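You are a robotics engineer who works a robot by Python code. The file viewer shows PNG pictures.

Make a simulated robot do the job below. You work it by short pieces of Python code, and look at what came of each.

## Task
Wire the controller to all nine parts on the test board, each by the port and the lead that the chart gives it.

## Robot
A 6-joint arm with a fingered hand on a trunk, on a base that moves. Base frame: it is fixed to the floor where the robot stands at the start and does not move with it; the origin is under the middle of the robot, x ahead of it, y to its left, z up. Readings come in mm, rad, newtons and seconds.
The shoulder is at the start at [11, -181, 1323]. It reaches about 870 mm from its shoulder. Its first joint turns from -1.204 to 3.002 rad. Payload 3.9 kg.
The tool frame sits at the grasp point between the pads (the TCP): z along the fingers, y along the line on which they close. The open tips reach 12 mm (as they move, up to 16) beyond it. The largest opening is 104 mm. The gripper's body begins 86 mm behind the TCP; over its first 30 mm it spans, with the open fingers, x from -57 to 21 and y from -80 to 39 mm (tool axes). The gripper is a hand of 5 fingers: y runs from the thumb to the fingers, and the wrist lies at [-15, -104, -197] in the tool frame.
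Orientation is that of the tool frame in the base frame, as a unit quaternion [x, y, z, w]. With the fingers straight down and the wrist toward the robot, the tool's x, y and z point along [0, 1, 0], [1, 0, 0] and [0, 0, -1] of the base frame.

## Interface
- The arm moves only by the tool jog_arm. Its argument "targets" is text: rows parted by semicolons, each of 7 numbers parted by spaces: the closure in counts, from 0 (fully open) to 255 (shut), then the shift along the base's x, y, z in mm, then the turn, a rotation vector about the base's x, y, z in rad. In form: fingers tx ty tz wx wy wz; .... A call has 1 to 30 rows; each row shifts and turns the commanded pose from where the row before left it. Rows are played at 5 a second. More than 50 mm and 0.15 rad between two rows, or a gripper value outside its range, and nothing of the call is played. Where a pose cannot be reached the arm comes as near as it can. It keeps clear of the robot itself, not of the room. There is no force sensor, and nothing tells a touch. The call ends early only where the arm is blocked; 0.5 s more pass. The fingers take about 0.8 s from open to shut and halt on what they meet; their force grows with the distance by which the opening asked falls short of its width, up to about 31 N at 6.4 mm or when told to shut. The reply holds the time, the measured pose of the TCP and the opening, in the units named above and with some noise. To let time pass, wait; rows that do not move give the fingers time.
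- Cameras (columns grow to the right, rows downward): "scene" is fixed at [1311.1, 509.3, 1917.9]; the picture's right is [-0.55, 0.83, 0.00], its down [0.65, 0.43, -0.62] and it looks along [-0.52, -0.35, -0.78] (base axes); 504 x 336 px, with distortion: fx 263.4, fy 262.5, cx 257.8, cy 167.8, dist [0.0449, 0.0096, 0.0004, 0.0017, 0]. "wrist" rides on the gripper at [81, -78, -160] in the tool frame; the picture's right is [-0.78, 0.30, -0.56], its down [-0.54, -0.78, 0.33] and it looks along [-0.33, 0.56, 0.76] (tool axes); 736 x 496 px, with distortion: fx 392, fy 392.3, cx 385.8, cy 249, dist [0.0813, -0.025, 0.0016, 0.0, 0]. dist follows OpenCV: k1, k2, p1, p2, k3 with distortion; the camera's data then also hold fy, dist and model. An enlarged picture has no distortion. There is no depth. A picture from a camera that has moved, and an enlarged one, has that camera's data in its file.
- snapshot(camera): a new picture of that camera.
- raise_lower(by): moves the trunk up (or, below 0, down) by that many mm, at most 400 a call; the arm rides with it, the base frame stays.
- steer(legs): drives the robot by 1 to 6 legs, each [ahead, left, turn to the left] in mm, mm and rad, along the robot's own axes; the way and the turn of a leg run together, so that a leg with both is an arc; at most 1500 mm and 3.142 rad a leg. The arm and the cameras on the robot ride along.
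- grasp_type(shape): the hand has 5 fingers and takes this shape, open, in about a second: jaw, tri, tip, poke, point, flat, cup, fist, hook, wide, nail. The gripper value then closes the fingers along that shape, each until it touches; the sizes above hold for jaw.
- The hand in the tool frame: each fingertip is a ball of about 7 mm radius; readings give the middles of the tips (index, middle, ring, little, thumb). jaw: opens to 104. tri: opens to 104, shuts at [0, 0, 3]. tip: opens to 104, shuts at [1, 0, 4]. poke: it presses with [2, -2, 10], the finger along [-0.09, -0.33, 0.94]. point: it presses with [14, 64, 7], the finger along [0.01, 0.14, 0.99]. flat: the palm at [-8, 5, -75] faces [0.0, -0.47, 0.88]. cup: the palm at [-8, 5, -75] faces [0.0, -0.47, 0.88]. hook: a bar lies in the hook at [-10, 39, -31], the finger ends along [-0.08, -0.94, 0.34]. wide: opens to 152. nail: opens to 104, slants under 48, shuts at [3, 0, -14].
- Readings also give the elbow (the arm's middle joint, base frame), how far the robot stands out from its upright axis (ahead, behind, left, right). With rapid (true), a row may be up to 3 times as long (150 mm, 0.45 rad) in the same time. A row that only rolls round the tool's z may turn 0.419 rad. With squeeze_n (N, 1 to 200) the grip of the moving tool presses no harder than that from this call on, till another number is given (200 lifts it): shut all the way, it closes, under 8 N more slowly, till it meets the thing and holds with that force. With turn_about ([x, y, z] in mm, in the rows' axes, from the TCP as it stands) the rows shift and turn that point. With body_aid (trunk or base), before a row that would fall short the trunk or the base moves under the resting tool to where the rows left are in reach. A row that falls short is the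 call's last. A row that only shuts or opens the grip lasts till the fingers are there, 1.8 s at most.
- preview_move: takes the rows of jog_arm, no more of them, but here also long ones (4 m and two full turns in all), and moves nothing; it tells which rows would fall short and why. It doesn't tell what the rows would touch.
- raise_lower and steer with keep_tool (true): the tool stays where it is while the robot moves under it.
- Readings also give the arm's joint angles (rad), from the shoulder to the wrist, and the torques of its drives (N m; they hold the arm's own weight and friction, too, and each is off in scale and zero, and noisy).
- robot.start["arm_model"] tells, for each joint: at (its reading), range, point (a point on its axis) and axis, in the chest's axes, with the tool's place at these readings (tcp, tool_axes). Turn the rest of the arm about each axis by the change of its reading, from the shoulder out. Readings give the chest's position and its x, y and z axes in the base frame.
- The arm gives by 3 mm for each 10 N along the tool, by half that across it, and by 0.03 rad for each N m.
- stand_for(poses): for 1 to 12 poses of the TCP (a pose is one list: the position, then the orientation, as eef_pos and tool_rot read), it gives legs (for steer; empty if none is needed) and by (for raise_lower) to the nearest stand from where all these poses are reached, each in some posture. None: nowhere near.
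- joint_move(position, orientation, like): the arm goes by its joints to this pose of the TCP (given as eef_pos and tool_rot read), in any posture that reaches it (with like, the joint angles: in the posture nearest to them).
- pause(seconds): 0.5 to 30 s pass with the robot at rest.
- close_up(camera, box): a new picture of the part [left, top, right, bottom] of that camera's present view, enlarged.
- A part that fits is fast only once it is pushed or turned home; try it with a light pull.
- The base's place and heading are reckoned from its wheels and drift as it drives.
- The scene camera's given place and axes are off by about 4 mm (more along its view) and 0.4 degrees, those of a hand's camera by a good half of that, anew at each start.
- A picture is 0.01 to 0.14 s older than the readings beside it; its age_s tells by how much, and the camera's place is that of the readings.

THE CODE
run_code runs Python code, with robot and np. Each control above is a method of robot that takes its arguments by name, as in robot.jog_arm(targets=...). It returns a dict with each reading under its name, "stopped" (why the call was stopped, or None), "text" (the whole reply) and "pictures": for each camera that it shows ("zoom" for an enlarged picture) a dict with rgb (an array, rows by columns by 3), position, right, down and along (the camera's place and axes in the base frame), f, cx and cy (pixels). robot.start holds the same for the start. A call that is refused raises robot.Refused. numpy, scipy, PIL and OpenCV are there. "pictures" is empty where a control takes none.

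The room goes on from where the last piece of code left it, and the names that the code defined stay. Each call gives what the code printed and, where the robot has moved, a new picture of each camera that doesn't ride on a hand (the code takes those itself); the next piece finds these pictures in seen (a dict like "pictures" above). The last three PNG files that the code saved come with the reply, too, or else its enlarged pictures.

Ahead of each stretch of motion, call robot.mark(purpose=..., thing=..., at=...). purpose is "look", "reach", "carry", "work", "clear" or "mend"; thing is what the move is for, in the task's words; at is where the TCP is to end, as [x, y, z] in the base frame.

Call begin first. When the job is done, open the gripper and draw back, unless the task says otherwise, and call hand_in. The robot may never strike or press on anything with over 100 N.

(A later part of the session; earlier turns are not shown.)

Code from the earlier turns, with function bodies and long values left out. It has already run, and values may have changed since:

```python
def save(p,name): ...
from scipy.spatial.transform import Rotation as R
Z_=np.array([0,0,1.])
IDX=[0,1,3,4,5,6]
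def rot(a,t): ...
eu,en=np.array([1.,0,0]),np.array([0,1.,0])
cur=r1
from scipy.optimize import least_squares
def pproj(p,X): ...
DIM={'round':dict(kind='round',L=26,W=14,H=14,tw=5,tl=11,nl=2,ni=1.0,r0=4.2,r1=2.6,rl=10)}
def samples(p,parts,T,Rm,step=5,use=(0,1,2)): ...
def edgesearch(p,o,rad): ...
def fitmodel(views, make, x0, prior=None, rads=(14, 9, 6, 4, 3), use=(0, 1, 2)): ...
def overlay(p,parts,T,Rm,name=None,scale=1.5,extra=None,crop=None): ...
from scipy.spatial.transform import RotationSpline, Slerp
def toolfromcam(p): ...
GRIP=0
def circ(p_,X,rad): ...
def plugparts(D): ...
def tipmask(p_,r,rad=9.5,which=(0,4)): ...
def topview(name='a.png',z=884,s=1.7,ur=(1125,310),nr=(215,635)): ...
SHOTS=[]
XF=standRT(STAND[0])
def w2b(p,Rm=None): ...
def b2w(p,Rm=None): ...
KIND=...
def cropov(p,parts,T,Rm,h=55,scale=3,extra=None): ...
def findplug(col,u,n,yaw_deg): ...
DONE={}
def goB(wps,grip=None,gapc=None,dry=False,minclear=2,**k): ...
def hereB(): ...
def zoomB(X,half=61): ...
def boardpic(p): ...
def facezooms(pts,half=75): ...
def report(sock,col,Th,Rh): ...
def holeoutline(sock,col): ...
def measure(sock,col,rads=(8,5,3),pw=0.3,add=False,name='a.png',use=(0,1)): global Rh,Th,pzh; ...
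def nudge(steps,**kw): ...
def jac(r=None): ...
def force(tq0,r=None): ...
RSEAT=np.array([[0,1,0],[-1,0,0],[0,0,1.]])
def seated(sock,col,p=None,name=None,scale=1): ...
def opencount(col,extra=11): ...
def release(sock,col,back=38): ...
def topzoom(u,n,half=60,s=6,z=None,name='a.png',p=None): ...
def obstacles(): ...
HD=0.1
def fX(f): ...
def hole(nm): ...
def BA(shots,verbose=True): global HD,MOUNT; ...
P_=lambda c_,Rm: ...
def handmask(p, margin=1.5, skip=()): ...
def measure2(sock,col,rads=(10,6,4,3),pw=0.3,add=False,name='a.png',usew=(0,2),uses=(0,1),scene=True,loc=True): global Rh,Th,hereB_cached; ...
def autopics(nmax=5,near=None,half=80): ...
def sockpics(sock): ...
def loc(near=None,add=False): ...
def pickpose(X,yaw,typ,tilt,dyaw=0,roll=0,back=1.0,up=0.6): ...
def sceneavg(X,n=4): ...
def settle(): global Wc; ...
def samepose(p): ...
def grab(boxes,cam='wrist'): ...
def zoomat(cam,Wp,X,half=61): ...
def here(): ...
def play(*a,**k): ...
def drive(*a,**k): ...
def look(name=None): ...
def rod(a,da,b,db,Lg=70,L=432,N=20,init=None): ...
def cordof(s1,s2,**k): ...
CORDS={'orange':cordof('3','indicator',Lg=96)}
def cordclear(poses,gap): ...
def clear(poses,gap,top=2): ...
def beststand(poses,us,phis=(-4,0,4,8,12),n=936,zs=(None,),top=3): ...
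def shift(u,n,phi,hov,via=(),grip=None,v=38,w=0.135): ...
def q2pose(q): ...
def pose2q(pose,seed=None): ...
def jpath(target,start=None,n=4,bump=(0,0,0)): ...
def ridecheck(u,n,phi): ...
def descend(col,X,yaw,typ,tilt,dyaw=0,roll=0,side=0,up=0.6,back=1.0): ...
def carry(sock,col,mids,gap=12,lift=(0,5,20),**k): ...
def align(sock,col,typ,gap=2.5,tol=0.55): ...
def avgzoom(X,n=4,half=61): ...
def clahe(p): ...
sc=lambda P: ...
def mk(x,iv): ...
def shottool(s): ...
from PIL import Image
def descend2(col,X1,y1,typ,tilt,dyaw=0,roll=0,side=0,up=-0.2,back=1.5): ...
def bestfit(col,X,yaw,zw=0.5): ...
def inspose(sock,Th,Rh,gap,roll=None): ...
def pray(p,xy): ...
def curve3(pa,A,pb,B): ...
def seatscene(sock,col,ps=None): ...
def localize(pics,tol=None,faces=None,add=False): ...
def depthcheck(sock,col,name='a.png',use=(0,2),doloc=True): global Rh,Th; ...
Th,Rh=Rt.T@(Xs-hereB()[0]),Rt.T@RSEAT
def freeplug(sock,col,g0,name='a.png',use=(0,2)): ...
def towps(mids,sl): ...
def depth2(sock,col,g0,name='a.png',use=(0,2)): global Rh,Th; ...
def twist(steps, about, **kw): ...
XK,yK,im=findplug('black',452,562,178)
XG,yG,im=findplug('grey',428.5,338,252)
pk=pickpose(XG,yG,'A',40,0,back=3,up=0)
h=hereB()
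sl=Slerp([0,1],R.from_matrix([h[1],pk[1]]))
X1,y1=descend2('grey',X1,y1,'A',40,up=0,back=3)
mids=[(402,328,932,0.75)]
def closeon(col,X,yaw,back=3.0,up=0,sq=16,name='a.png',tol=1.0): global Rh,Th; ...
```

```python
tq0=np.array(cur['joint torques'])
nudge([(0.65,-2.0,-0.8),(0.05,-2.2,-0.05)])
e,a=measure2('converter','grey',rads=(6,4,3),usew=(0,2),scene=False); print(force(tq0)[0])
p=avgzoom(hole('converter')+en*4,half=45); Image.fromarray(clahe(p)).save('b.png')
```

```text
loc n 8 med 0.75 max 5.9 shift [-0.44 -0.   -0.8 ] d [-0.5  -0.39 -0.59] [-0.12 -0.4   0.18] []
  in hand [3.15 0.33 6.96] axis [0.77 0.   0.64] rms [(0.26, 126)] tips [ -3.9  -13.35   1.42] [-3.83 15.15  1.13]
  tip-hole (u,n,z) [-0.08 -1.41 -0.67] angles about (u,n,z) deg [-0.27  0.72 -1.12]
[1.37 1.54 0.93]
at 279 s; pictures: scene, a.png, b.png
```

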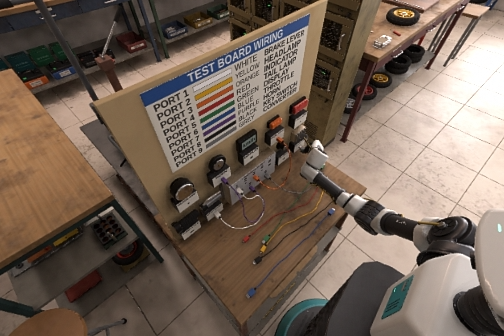

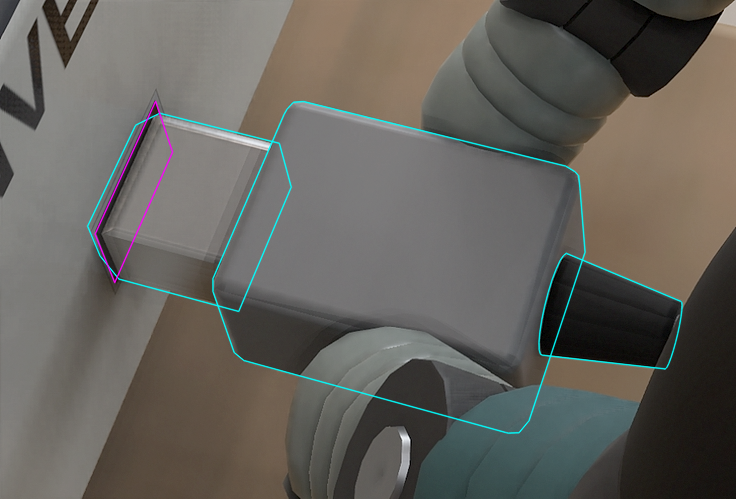

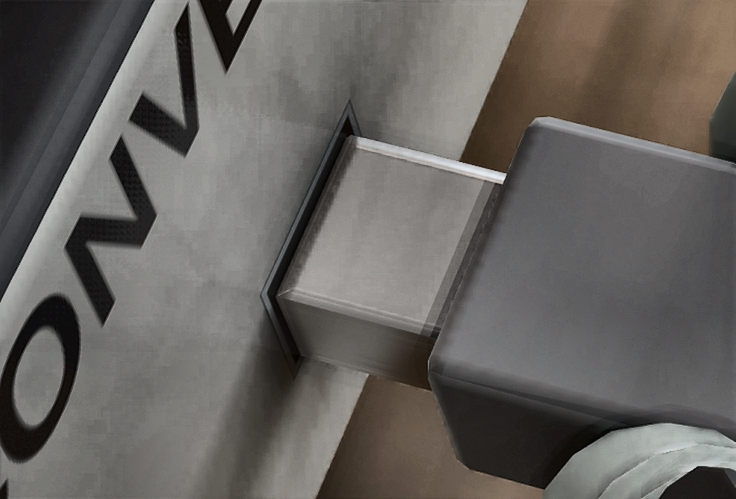

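```python
twist([(0,-3,0.2,0,0,-0.6),(0,-3.5,-0.2,0,0,-1.2),(0,-3.5,-0.2,0,0,-1.2)],hole('converter'),squeeze_n=18)
g,l=depth2('converter','grey',5)
```

```text
loc n 8 med 0.67 max 4.8 shift [0.08 0.65 0.23] d [-0.36  0.22 -0.33] [ 0.43 -0.21 -0.32] []
  gap 6.39 off [ 0.02 -0.12] lean deg [-0.74  1.34 -1.05] rms 0.27 score 0.77 tips [ -3.03 -12.7    1.36] [-3.16 15.06  1.35] F [ 1.56 -3.68 -0.07]
at 281 s; pictures: scene, a.png
```

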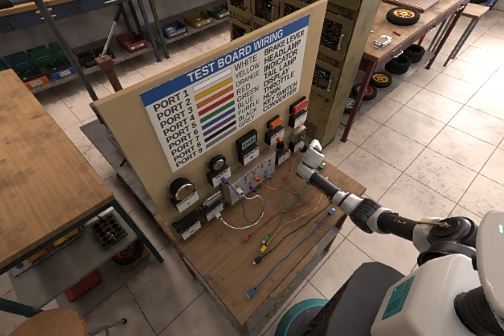

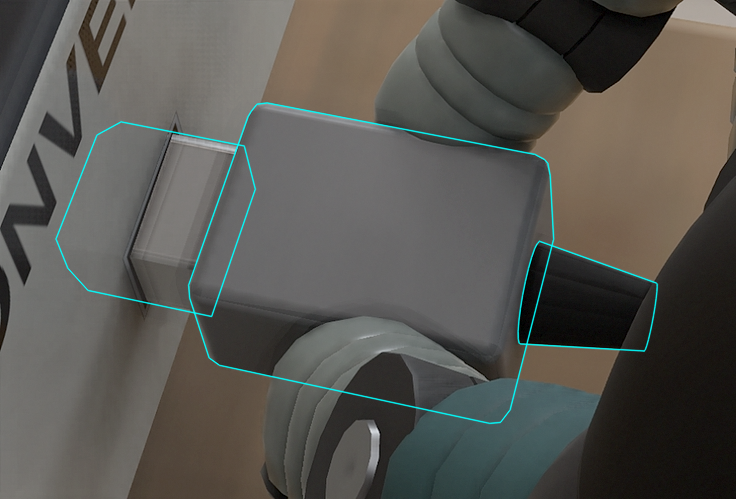

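```python
twist([(0,-4,-0.1,0,0,-0.6),(0,-4.5,-0.3,0,0,-1.1),(0,-4.5,-0.3,0,0,-1.1)],hole('converter'))
g,l=depth2('converter','grey',1)
```

```text
loc n 8 med 0.68 max 5.6 shift [-0.59 -1.87  0.15] d [-0.82 -1.33 -0.18] [-1.53  0.32  1.19] []
  gap -0.07 off [0.04 0.01] lean deg [ 0.32  1.07 -0.27] rms 0.17 score 0.77 tips [ -2.47 -13.01   1.15] [-2.03 15.96  1.78] F [  3.72 -11.05   0.32]
at 282 s; pictures: scene, a.png
```

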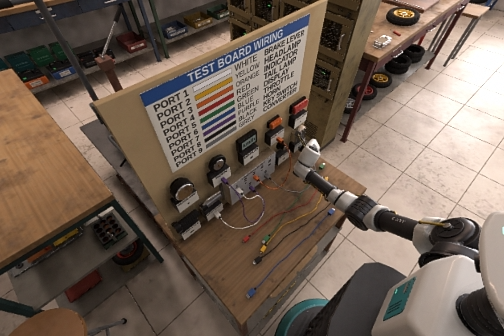

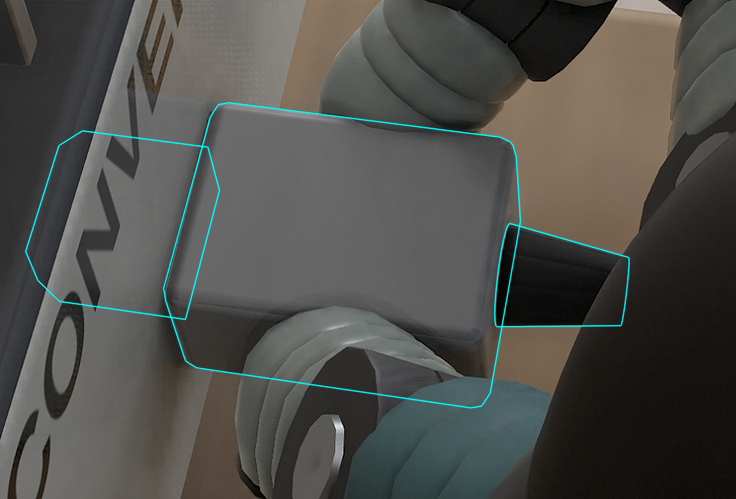

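```python
CORDS['grey']=cordof('9','converter'); print(CORDS['grey'][::3].round())
pk=pickpose(XK,yK,'B',49,0,back=3,up=0); p0,R0_=hereB(); p0=p0+[0,7,0]
s1=(p0+[0,45,55],R0_); hov=(pk[0]+[0,0,45],pk[1])
print(np.degrees(pose2q(hov)[0][IDX]),np.degrees(cur['joint angles'])[IDX])
wps=[(p0+[0,14,22],R0_),s1]+jpath(hov,start=s1,n=5,bump=(0,0,45))+[(pk[0]+[0,0,18],pk[1])]; print([w[0].round() for w in wps])
goB(wps,dry=True,grip=opencount('black'))
Image.new('RGB',(8,8)).save('t.png')
```

```text
[[644. 310. 952.]
 [633. 367. 926.]
 [596. 407. 893.]
 [536. 428. 882.]
 [472. 420. 883.]
 [420. 387. 897.]
 [392. 339. 929.]]
[-12.88  15.26 113.95 -37.95 -75.08   5.11] [ 35.12  19.31  50.31 -33.17 -59.3  121.01]
[array([390., 299., 968.]), array([ 390.,  330., 1001.]), array([ 404.,  376., 1015.]), array([ 417.,  422., 1018.]), array([ 431.,  469., 1005.]), array([444., 515., 976.]), array([458., 561., 937.]), array([458., 561., 910.])]
22 rows margin 0.22 sv 71 step 0.20 qend [-14, 14, 109, -40, -71, 8] [('converter', 'th', 7.5), ('converter^', 'th', 19.5)]
every row is in reach
at 282 s; pictures: scene, t.png
```

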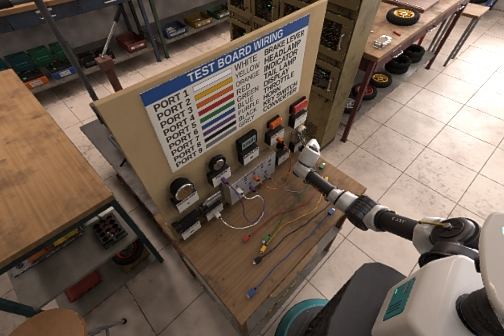

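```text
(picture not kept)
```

```python
nudge([(-0.8,7,0)])
p0,R0_=release('converter','grey')
robot.mark(purpose='reach',thing='black lead',at=b2w(pk[0]).tolist())
s1=(p0+[0,45,55],R0_); wps=[(p0+[0,14,22],R0_),s1]+jpath(hov,start=s1,n=5,bump=(0,0,45))+[(pk[0]+[0,0,18],pk[1])]
goB(wps,grip=opencount('black'),minclear=-3)
loc(hole('key')); X1,y1=bestfit('black',XK,yK,zw=2); save(Wc,'a.png')
Image.fromarray(np.hstack([seatscene(s,DONE[s]) for s in ('9','converter')])).save('c.png')
```

```text
22 rows margin 0.23 sv 72 step 0.19 qend [-14, 14, 110, -40, -71, 9] [('plugconverter', 'idx', 2.1), ('converter', 'th', 3.6)]
  err [-0.49  0.72  0.72] [-2.16 -5.3   0.39] gap 31.4 t 289.2
  loc n 8 med 0.79 max 5.1 shift [-1.48  1.85  2.64] d [-0.52  0.18 -0.39] [ 1.13 -0.72 -1.56] []
  plug [453.01 562.16 887.72] yaw 173.8 rms 0.32
  tips in plug frame [ 0.98 18.44 22.64] [  0.52 -25.96  22.63]
  scene seat 9 grey gap 0.2 score 22
  scene seat converter grey gap -0.3 score 35
at 289 s; pictures: scene, b.png, a.png, c.png
```

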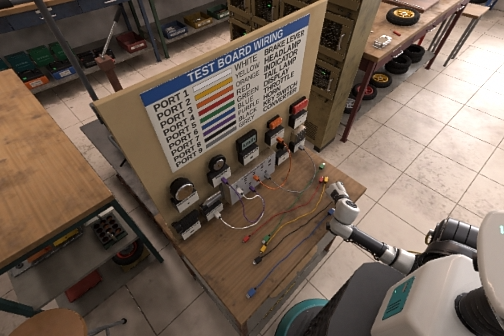

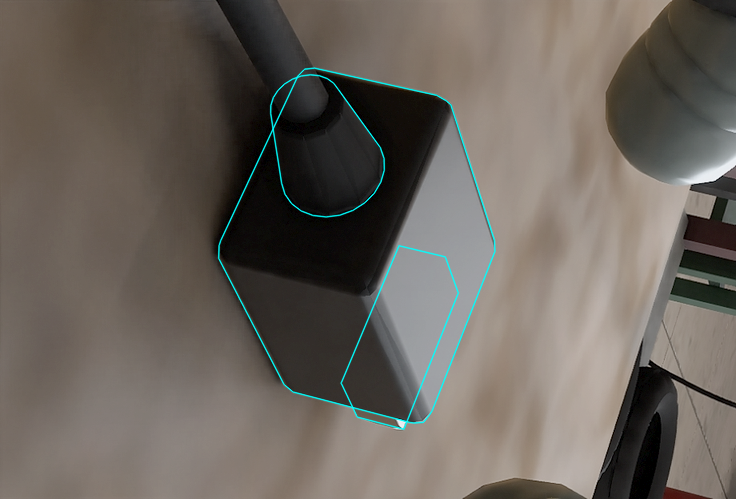

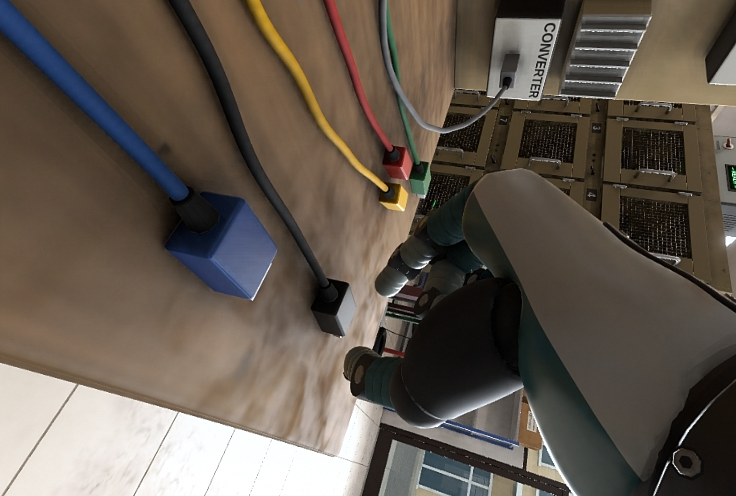

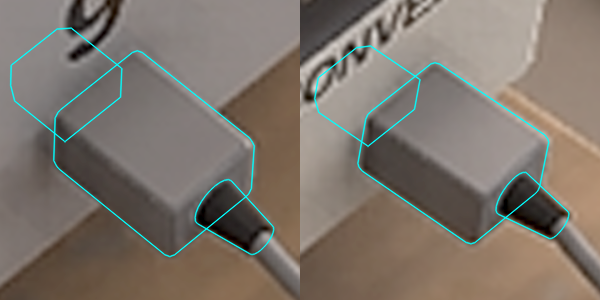

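```python
def descend2(col,X1,y1,typ,tilt,dyaw=0,roll=0,side=0,up=0,back=3):
    pk=pickpose(X1+rot(Z_,y1)[:,1]*side,y1,typ,tilt,dyaw,roll,back=back,up=up)
    goB([(pk[0]+[0,0,11],pk[1]),pk],v=14); look(); return bestfit(col,X1,y1)
X1,y1=descend2('black',X1,y1,'B',49)
closeon('black',X1,y1)
mids=[(470,525,935,0.2),(492,460,958,0.6),(503,380,950,0.96)]
carry('key','black',mids,gap=7,lift=(2,-4,20),dry=True); print(clear([inspose('key',Th,Rh,0)],16,3))
```

```text
4 rows margin 0.21 sv 87 step 0.03 qend [-14, 13, 106, -42, -67, 11] [('table', 'idx', 7.5), ('rel9', 'idx', 233.5)]
  err [-0.14 -0.71 -1.13] [-1.59  4.41 -0.54] gap 31.4 t 290.2
  plug [453.8  562.7  887.08] yaw 174.3 rms 0.35
  tips in plug frame [-0.34 23.45  0.66] [ -2.12 -21.03   1.6 ]
   [-0.4, 17.9, 5.1] [-1.0, -14.0, 4.7] 12.8
  in hand [-2.01  2.83  7.26] dev deg [-0.15 -0.16 -0.45] rms 0.10 score 0.62 tips [-2.67 15.07  0.3 ] [ -2.62 -16.83   0.79]
18 rows margin 0.20 sv 45 step 0.34 qend [29, 38, 66, 81, -64, -122] [('table', 'idx', 14.2), ('key', 'idx', 27.0)]
every row is in reach
[('key', 'idx', 11.0), ('key^', 'lit', 18.5), ('converter', 'th', 49.3)]
at 292 s; pictures: scene, b.png, a.png
```

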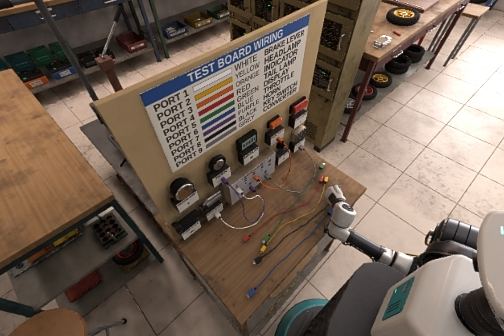

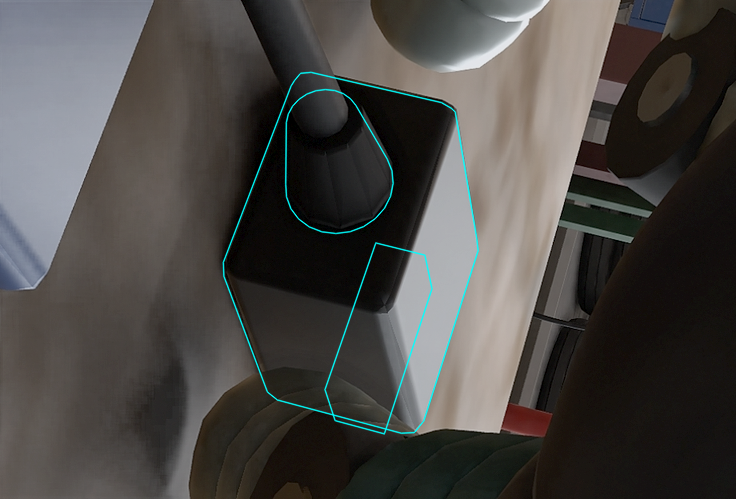

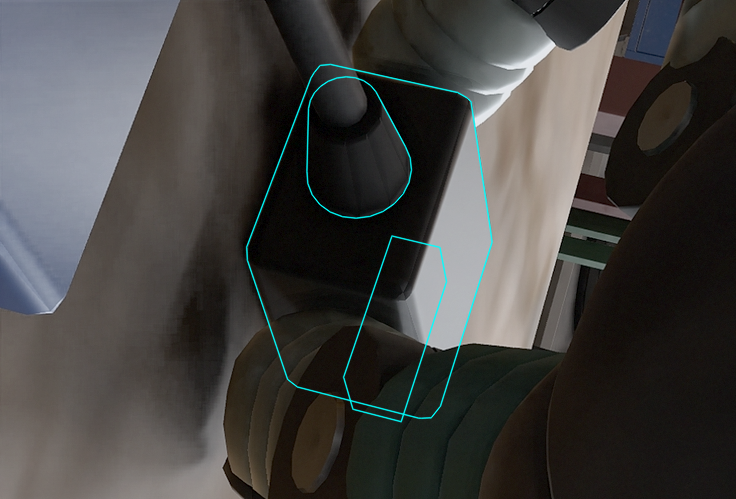

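```python
for mids in ([(405,568,915,0.03),(358,560,925,0.08),(380,490,950,0.3),(470,420,955,0.75),(503,365,948,0.97)],[(405,568,915,0.0),(358,560,925,0.0),(380,490,945,0.15),(465,420,950,0.6),(503,365,948,0.95)],[(405,568,915,0.1),(358,555,925,0.25),(380,490,945,0.55),(465,420,950,0.9),(503,365,948,1)]):
    carry('key','black',mids,gap=7,lift=(-6,1,14),dry=True)
Image.new('RGB',(8,8)).save('t.png')
```

```text
20 rows margin 0.20 sv 35 step 0.33 qend [29, 38, 66, 81, -64, -122] [('table', 'idx', 13.7), ('key', 'idx', 27.0)]
every row is in reach
21 rows margin 0.20 sv 51 step 0.26 qend [29, 38, 66, 81, -64, -122] [('table', 'idx', 13.7), ('key', 'idx', 27.0)]
every row is in reach
19 rows margin -2.00 sv 0 step 1.55 qend [29, 38, 66, -279, -64, 238] [('table', 'idx', 13.7), ('key', 'idx', 27.0)]
would fall short: row 6, 7, 8, 9, 10 (row 6: the arm can't take that pose from this posture; short by 8.0 mm and 0.087 rad; another posture of the arm reaches the last pose; with body_aid the robot looks for a place from which the rows are in reach)
at 292 s; pictures: scene, t.png
```

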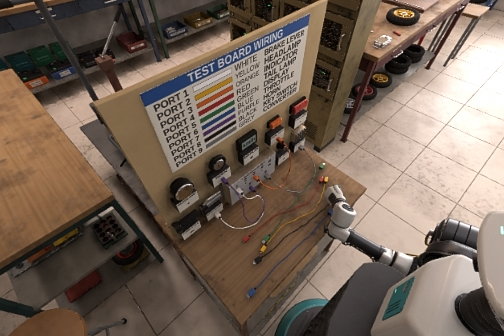

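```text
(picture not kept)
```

```python
mids=[(405,568,915,0.0),(358,560,925,0.0),(380,490,948,0.15),(465,420,953,0.6),(503,365,948,0.95)]
carry('key','black',mids,gap=7,lift=(-6,1,14))
e,a=measure2('key','black',rads=(14,10,6,4,3),usew=(0,2),scene=False)
save(Wc,'c.png'); topview('b.png')
```

```text
21 rows margin 0.20 sv 51 step 0.26 qend [29, 38, 66, 81, -64, -122] [('table', 'idx', 13.7), ('key', 'idx', 27.0)]
  err [ 3.63  2.25 -2.98] [5.52 2.33 1.5 ] gap 12.2 t 297.1
   [0.0, 15.4, 3.8] [2.3, -12.6, 3.8]
  loc n 32 med 0.24 max 5.0 shift [ 0.39 -3.34  0.82] d [-1.18 -0.6  -0.02] [-0.29  1.5  -1.14] ['display', '8']
  in hand [-0.71  2.1   7.16] axis [-0.65 -0.05  0.76] rms [(0.33, 82)] tips [-3.72 13.17  1.14] [ -3.71 -14.91   0.49]
  tip-hole (u,n,z) [ 2.11  6.98 -3.67] angles about (u,n,z) deg [ 0.48 -2.33 -3.05]
at 297 s; pictures: scene, a.png, c.png, b.png
```

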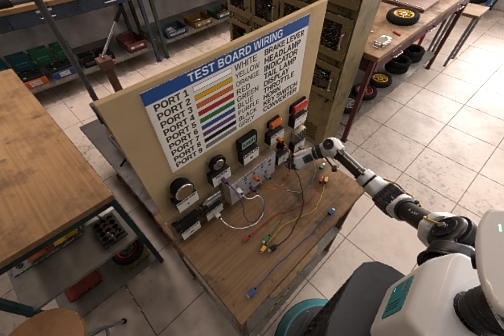

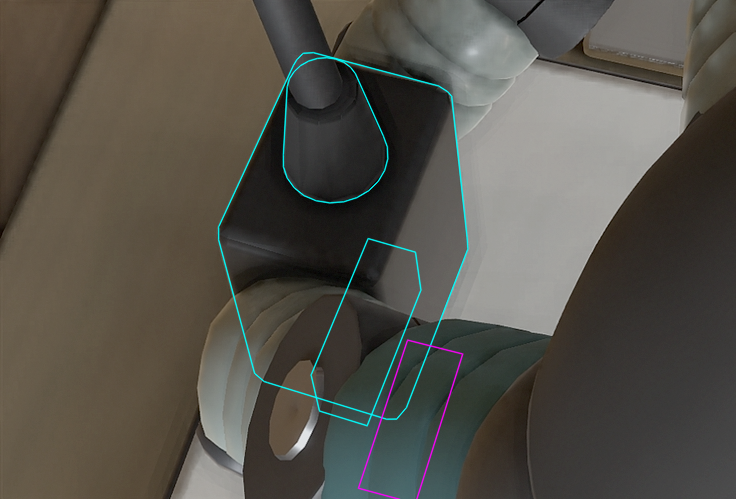

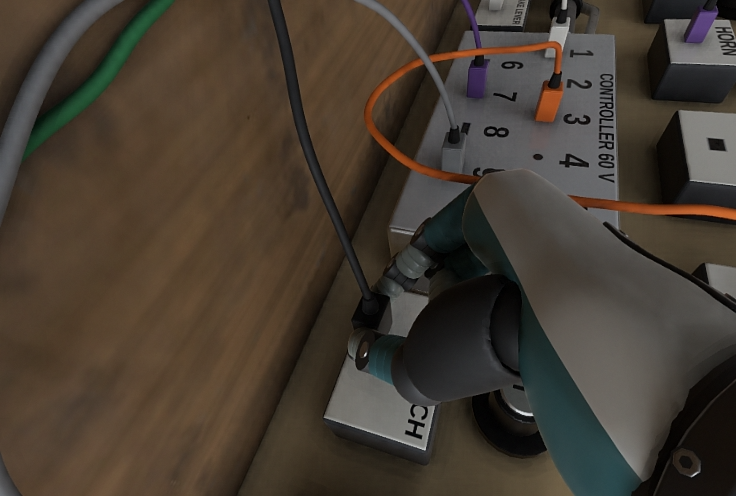

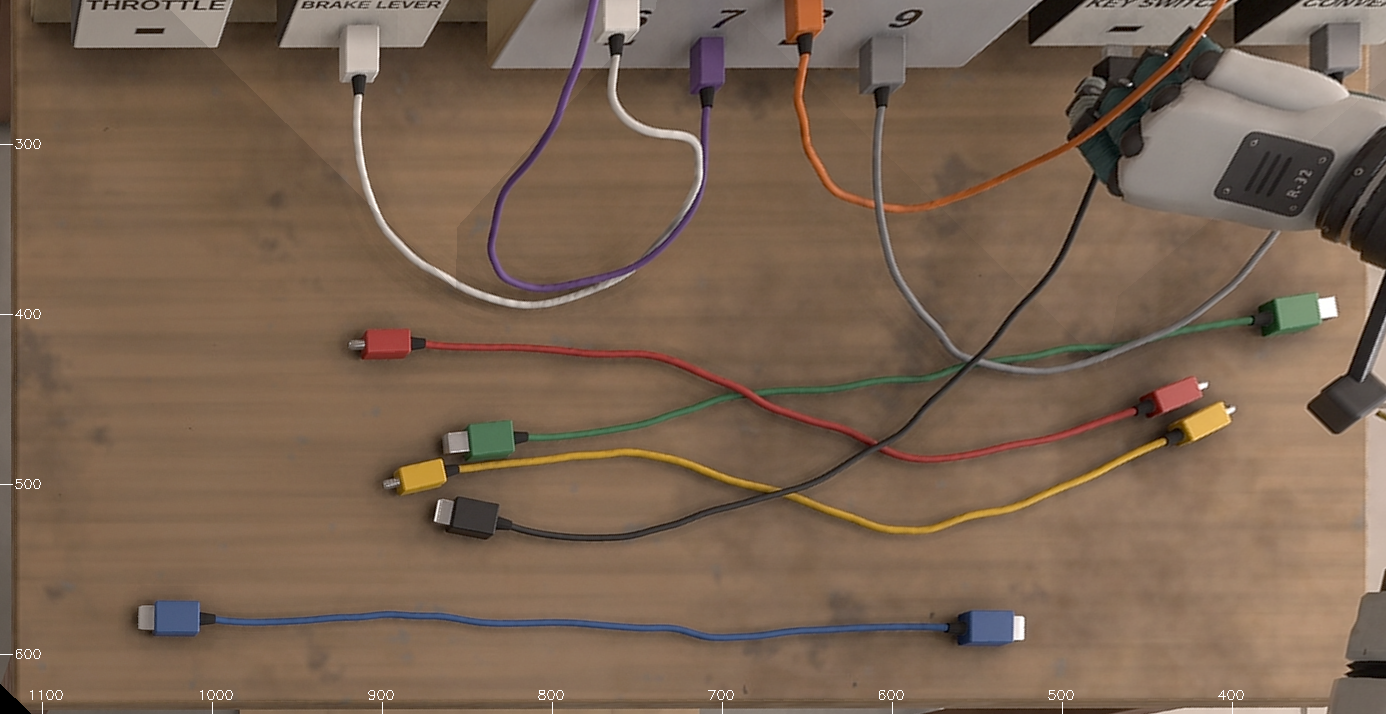

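```python
robot.mark(purpose='work',thing='black lead into key switch',at=b2w(inspose('key',Th,Rh,0)[0]).tolist())
goB([inspose('key',Th,Rh,9+3.5)],v=8,gapc=16,minclear=0)
e,a=measure2('key','black',rads=(8,6,4,3),usew=(0,2),scene=False)
def scenecheck(sock,col,name='b.png',h=36,scale=8):
    pt,Rt=hereB(); ps=sceneavg(hole(sock)+en*5,3); parts=plugparts(DIM[KIND[col]]); ho=[np.array([w2b(q) for q in holeoutline(sock,col)])+en*HD]; T=pt+Rt@Th; Rp=Rt@Rh
    u,v=pproj(ps,hole(sock)+en*9)[0]; im=overlay(ps,parts,T,Rp,scale=scale,extra=ho); raw=overlay(ps,[],T,Rp,scale=scale); s=(slice(int((v-h)*scale),int((v+h)*scale)),slice(int((u-h)*scale),int((u+h)*scale)))
    Image.fromarray(np.hstack([raw[s],im[s]])).save(name)
scenecheck('key','black')
```

```text
1 rows margin 0.82 sv 59 step 0.07 qend [30, 38, 65, 80, -67, -125] [('key', 'th', 21.6), ('key^', 'lit', 30.7)]
  err [-2.51 -1.07 -1.39] [-2.16 -1.84 -1.53] gap 12.5 t 298.0
  loc n 36 med 0.19 max 1.4 shift [1.69 0.59 0.39] d [0.35 0.02 0.34] [-1.39 -1.37  0.41] ['display', '4']
  in hand [-1.49  2.55  7.64] axis [-0.66  0.01  0.75] rms [(0.55, 92)] tips [-4.12 13.47  0.93] [ -4.23 -14.76   2.56]
  tip-hole (u,n,z) [1.49 2.28 0.  ] angles about (u,n,z) deg [-0.83  3.    3.63]
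at 298 s; pictures: scene, a.png, b.png
```

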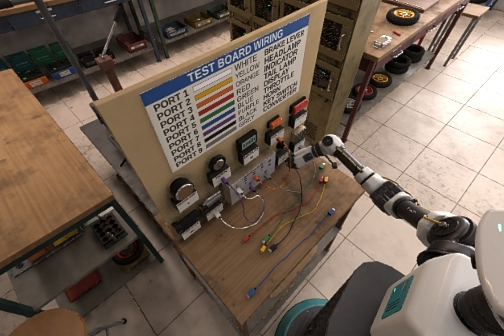

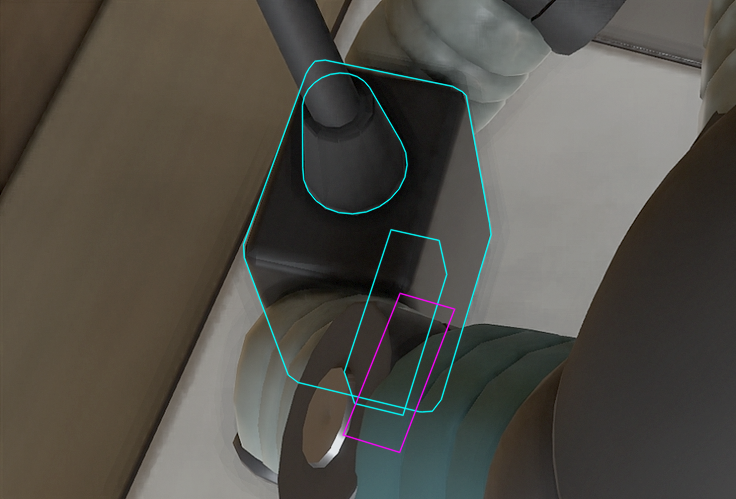

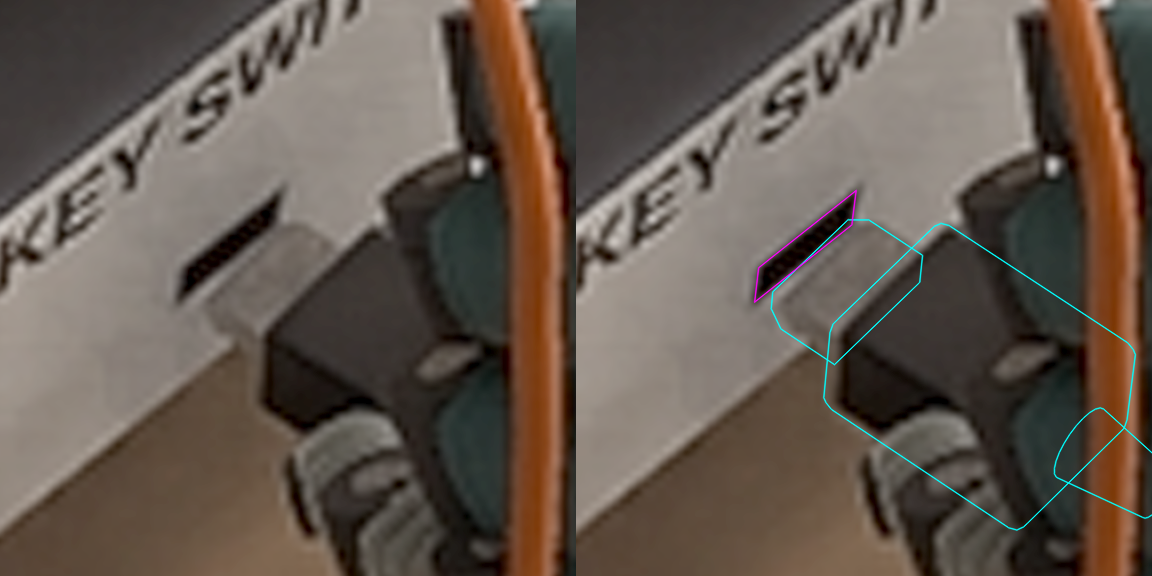

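```python
def measure3(sock,col,T0=None,R0=None,usew=(0,2),uses=(0,1),scene=True,ws=2.0,doloc=True,name='a.png',rads=(6,4,3),gam=1.0,pw=0.3,aw=8):
    global Th,Rh,hereB_cached
    if doloc: loc(hole(sock))
    T0=Th if T0 is None else T0; R0=Rh if R0 is None else R0
    D=DIM[KIND[col]]; parts=plugparts(D); pt,Rt=hereB_cached=hereB(); ft=np.array(cur['fingertips'])
    pw_=avgzoom(pt+Rt@(T0+R0[:,0]*3),3); pw_['rgb']=(255*(pw_['rgb']/255.)**gam).astype(np.uint8); a_,b_=toolfromcam(pw_)
    pw_['mask']=tipmask(pw_,cur,which=(4,),rad=10.5); pw_=boardpic(pw_); views=[pw_]
    if scene:
        ps=sceneavg(pt+Rt@T0,3); ps['mask']=handmask(ps,skip=('th',) if R0[0,0]<0 else ('idx','mid','ring','lit')); views.append(ps)
    def mk(x): return parts,pt+Rt@(T0+R0@x[:3]),Rt@R0@R.from_rotvec(x[3:6]).as_matrix()
    off=np.cumsum([0]+[len(P) for P in parts]); AP=np.vstack(parts); best=None
    for x0 in ([0,0,0,0,0,0],[1.2,-0.5,0,0,0,0],[-1.2,0.5,0,0,0,0],[0,0,0,0,0.03,0],[0,0,0,0,-0.03,0],[0,0,0,0,0,0.04],[0,0,0,0,0,-0.04]):
        x=np.array(x0,float)
        for rad in rads:
            obs=[]
            for iv,p in enumerate(views):
                o=samples(p,*mk(x),use=(usew,uses)[iv],step=(5,1.5)[iv]); e,w=edgesearch(p,o,rad if iv==0 else max(1.5,rad/3)) if len(o) else (o[:,4:6],o[:,0]); obs.append((o,e,w*(1,ws)[iv]))
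            def rs(x):
                out=[]; _,T,Rm=mk(x)
                for iv,(p,(o,e,w)) in enumerate(zip(views,obs)):
                    pr=pproj(p,AP@Rm.T+T); k=o[:,0].astype(int); X=pr[off[k]+o[:,1].astype(int)]*(1-o[:,3:4])+pr[off[k]+o[:,2].astype(int)]*o[:,3:4]
                    d=((X-e)*o[:,6:8]).sum(1); sc=max(0.7,rad/5)*(1,0.45)[iv]; out.append(w*np.sign(d)*sc*np.sqrt(np.log1p((d/sc)**2)))
                return out
            x=least_squares(lambda x:np.r_[np.concatenate(rs(x)),x[:3]*pw,x[3:]*aw],x,x_scale='jac').x
        sc=0
        for iv,p in enumerate(views):
            o=samples(p,*mk(x),use=(usew,uses)[iv],step=(5,1.5)[iv])
            if len(o): e,w=edgesearch(p,o,2); d=((o[:,4:6]-e)*o[:,6:8]).sum(1); sc+=(w*np.exp(-(d/(0.9,0.5)[iv])**2)).mean()*(1,0.5)[iv]
        if best is None or sc>best[0]: best=(sc,x,[(round(float(np.sqrt((r_**2).mean())),2),len(r_)) for r_ in rs(x)])
    sc,x,rr=best; _,T,Rp=mk(x); Th,Rh=Rt.T@(T-pt),Rt.T@Rp
    print('  in hand',Th,'axis',Rh[:,0],'score %.2f'%sc,rr,'tips',(ft[0]-Th)@Rh,(ft[4]-Th)@Rh)
    ho=[np.array([w2b(q) for q in holeoutline(sock,col)])+en*HD]; im=overlay(pw_,parts,T,Rp,scale=1,extra=ho)
    if scene: im=np.hstack([im[:492],cropov(ps,parts,T,Rp,h=41,scale=6,extra=ho)[:492]])
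    Image.fromarray(im).save(name); return report(sock,col,Th,Rh)
Ta=np.array([-0.71,2.1,7.16]); Ra=hereB()[1].T@RSEAT
e,a=measure3('key','black',Ta,Ra,gam=0.7)
```

```text
loc n 38 med 0.21 max 1.4 shift [ 0.02 -0.01  0.04] d [0.33 0.01 0.38] [-1.26 -1.3   0.41] ['headlamp', 'display', '4']
  in hand [-1.42  2.45  7.49] axis [-0.66  0.01  0.75] score 0.83 [(0.58, 113), (0.66, 21)] tips [-4.   13.57  0.95] [ -4.04 -14.68   2.46]
  tip-hole (u,n,z) [1.35 2.42 0.1 ] angles about (u,n,z) deg [-0.94  3.23  3.48]
at 298 s; pictures: a.png
```

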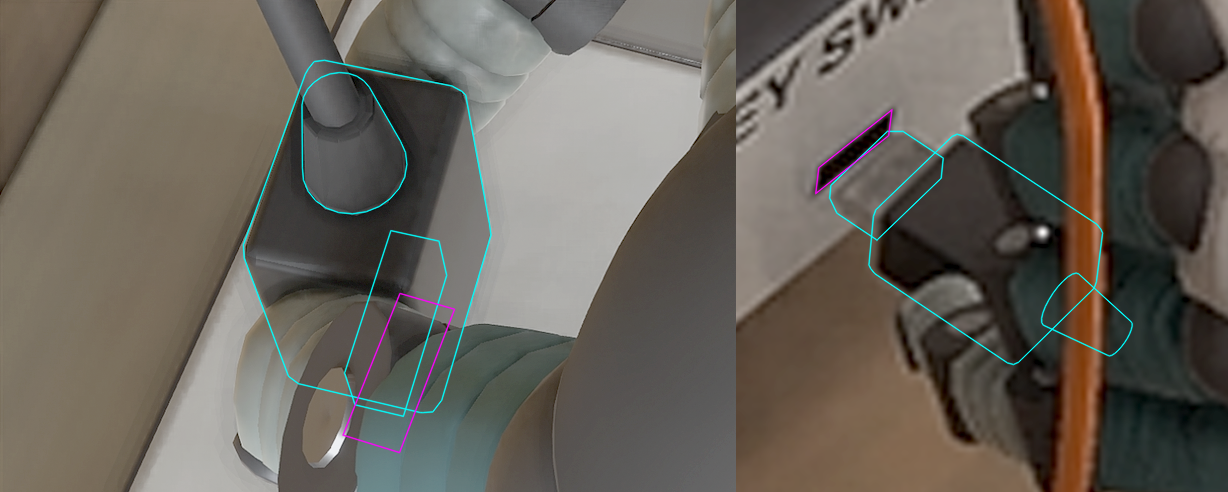

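```python
tq0=np.array(cur['joint torques'])
twist([(-1.1,-1.2,-0.1,0.5,-2.3,-2.0)],hole('key')+[1.3,2.4,0],squeeze_n=18)
e,a=measure3('key','black',gam=0.7); print(force(tq0)[0],cur['fingertips'][0],cur['fingertips'][4]); scenecheck('key','black')
```

```text
loc n 35 med 0.26 max 1.2 shift [-1.55 -1.23  0.43] d [-1.01 -1.1   0.84] [-0.95  1.9   0.2 ] ['display', '4']
  in hand [-1.09  1.77  6.12] axis [-0.66  0.01  0.75] score 1.02 [(0.48, 111), (0.54, 19)] tips [-3.79 13.58  0.33] [ -2.89 -13.99   1.68]
  tip-hole (u,n,z) [-0.9   2.08  1.02] angles about (u,n,z) deg [-0.23  1.53  2.08]
[ 0.28 -0.11  0.44] [1.6, 15.3, 3.2] [-0.9, -12.2, 2.7]
at 299 s; pictures: scene, a.png, b.png
```

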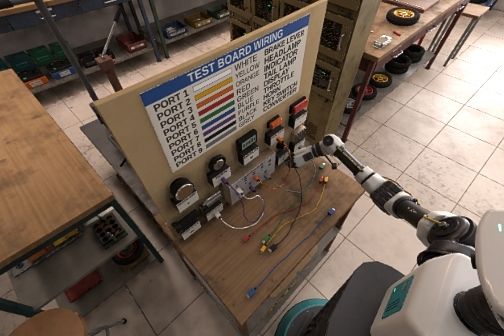

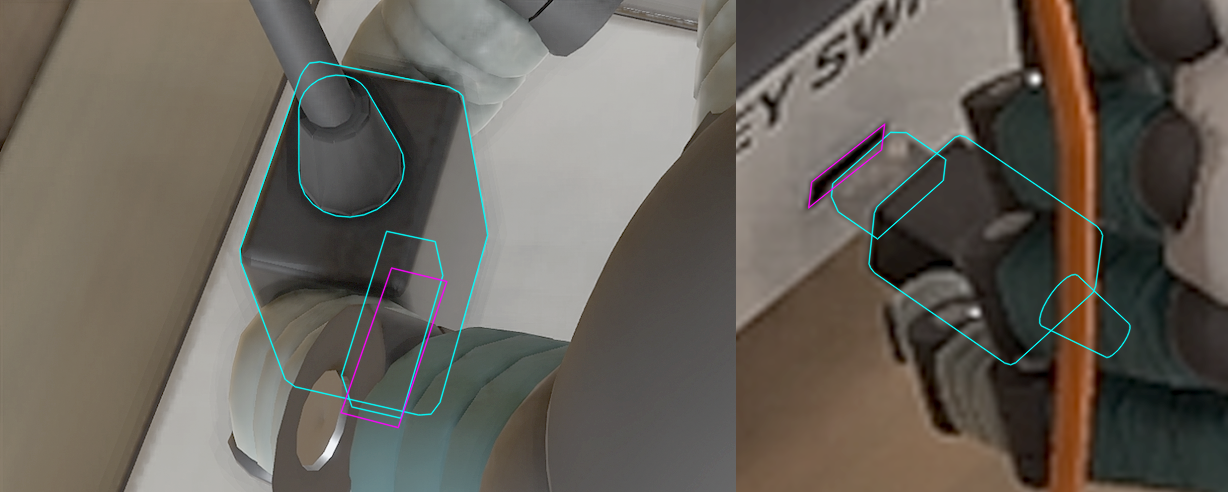

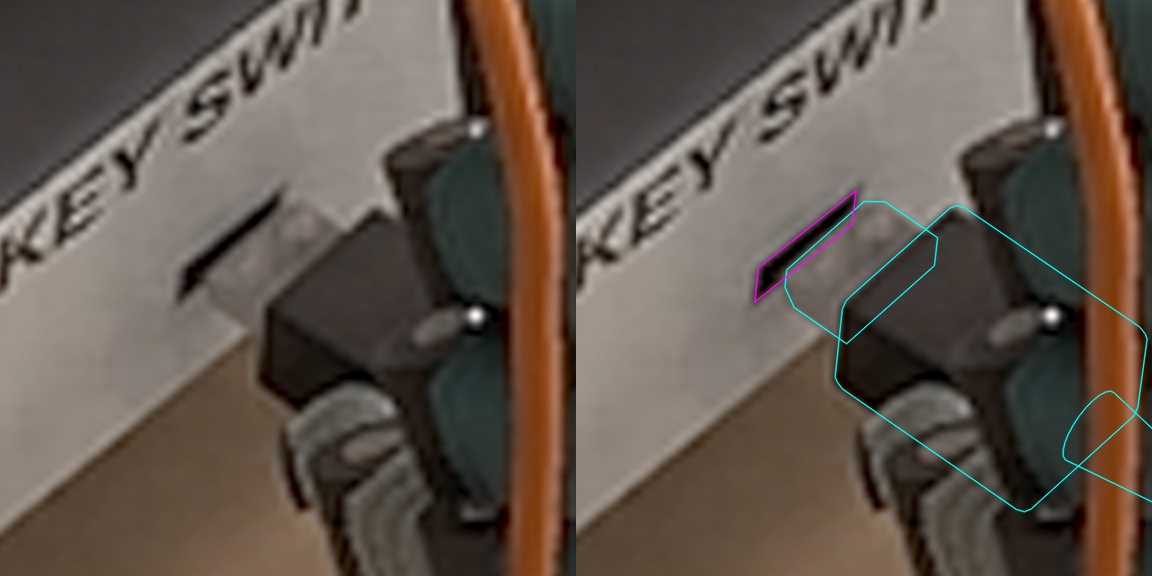

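```python
nudge([(0.65,-1.2,-0.9),(0,-2.3,0)])
e,a=measure3('key','black',gam=0.7,uses=(0,)); print(force(tq0)[0],cur['fingertips'][0],cur['fingertips'][4]); scenecheck('key','black')
```

```text
loc n 33 med 0.24 max 1.5 shift [-0.6   1.31 -1.2 ] d [-1.45  0.19 -0.37] [ 1.01 -0.39 -0.14] ['display', '4']
  in hand [-0.95  1.82  6.23] axis [-0.66  0.02  0.75] score 0.95 [(0.44, 113), (0.67, 9)] tips [-3.62 13.56  0.47] [ -3.68 -14.96   0.68]
  tip-hole (u,n,z) [ 0.47 -1.57  0.09] angles about (u,n,z) deg [-0.2   1.4   2.72]
[ 0.33 -2.3  -0.68] [1.6, 15.3, 3.2] [0.4, -13.2, 3.0]
at 300 s; pictures: scene, a.png, b.png
```

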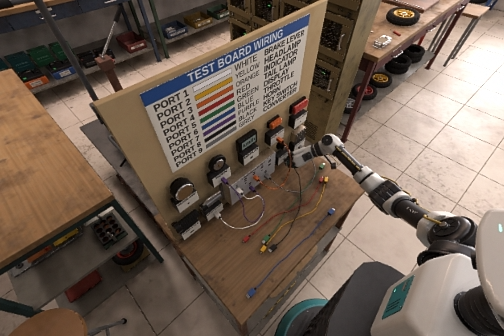

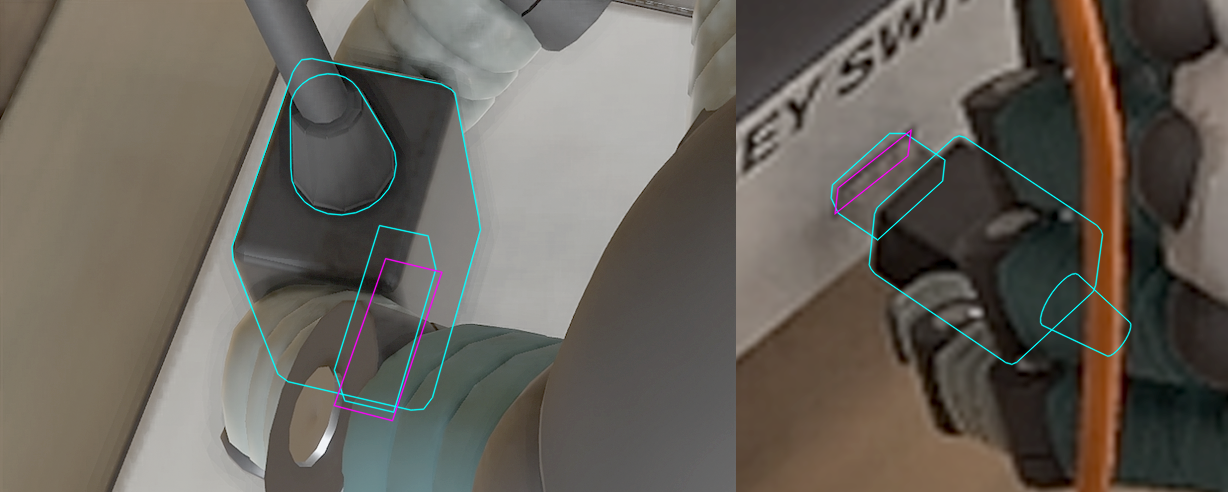

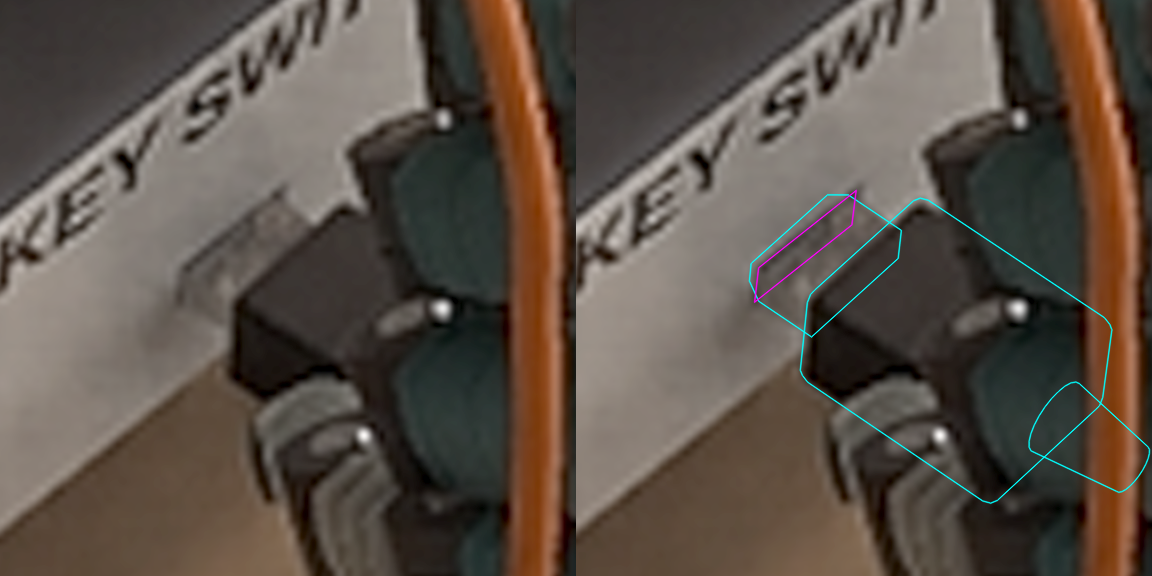

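```python
nudge([(0,-3,-0.1),(0,-3,-0.2),(0,-3,-0.2)])
g,l=depth2('key','black',3); scenecheck('key','black')
```

```text
loc n 29 med 0.26 max 5.1 shift [ 1.52 -0.01  0.34] d [ 0.06  0.16 -0.05] [-0.38  2.29  0.2 ] ['display', '4']
  gap 10.16 off [0.01 0.06] lean deg [-0.88  4.92 -1.99] rms 0.28 score 0.20 tips [-3.32  6.56 -8.53] [  7.75 -19.08  -1.23] F [ 1.58 -2.92 -2.89]
at 301 s; pictures: scene, a.png, b.png
```

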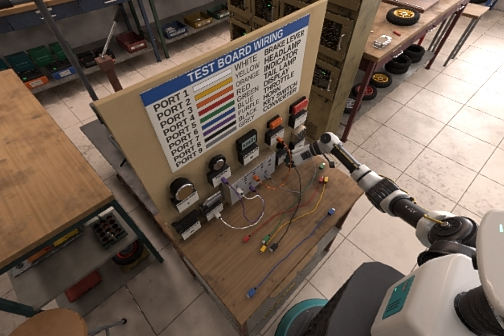

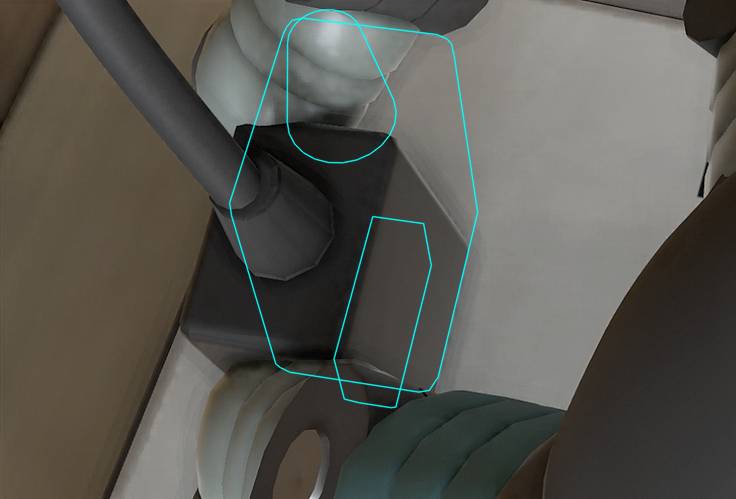

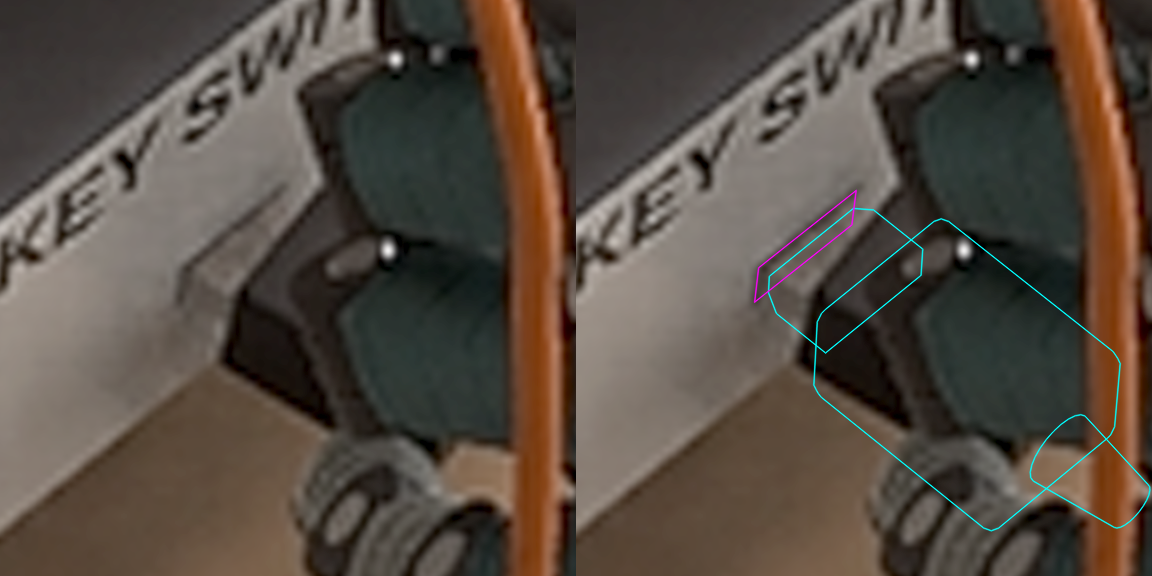

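```python
pt,Rt=hereB(); ft=np.array(cur['fingertips']); print(ft[0],ft[4],cur['finger_gap'],[(pt+Rt@ft[i]-hole('key')).round(1) for i in (0,4)])
D=DIM['flat']; parts=plugparts(D); h=hole('key'); pw_=avgzoom(h+en*20,4); pw_['rgb']=(255*(pw_['rgb']/255.)**0.7).astype(np.uint8); pw_['mask']=tipmask(pw_,cur,which=(4,)); pw_=boardpic(pw_); res_=[]
def mk(x,iv):
    Rp=R.from_rotvec(x[3:6]).as_matrix()@RSEAT; return parts,h+[x[0],0,x[2]]-Rp[:,0]*(13+x[1]),Rp
for yw in (8,14,20):
  for pi_ in (-4,-10,-16):
    for ro in (-5,5):
        x,e,n=fitmodel([pw_],mk,np.r_[0,7,0,np.radians([pi_,ro,yw])],lambda x:np.r_[x[0]*2,x[2]*2,(x[1]-7)*0.3],use=(0,2),rads=(25,16,10,6,4,3)); res_.append((edgesearch(pw_,samples(pw_,*mk(x,0),use=(0,2)),1.5)[1].mean()-0.3*e,x,e))
res_.sort(key=lambda r:-r[0])
for r in res_[:4]: print(round(r[0],2),r[1][:3],np.degrees(r[1][3:]),round(r[2],2))
x=res_[0][1]; _,T,Rp=mk(x,0); Th,Rh=Rt.T@(T-pt),Rt.T@Rp; overlay(pw_,*mk(x,0),name='a.png',scale=1.3); print('tips',(ft[0]-Th)@Rh,(ft[4]-Th)@Rh); scenecheck('key','black',h=55,scale=6); save(Wc,'c.png')
```

```text
[15.9 10.6  3. ] [  2.2 -14.8   3.7] 20.7 [array([ 6.7, 26.1, -9.4]), array([-18.6,  16.1,   0.2])]
0.71 [ 0.07  2.67 -0.77] [-7.32  1.89 10.29] 0.5
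0.71 [ 0.07  2.65 -0.78] [-7.31  1.87 10.3 ] 0.49
0.71 [ 0.07  2.65 -0.78] [-7.31  1.87 10.3 ] 0.49
0.71 [ 0.07  2.65 -0.78] [-7.31  1.87 10.3 ] 0.49
tips [-9.69 11.51 -5.08] [ -3.24 -15.55   2.65]
at 301 s; pictures: a.png, b.png, c.png
```

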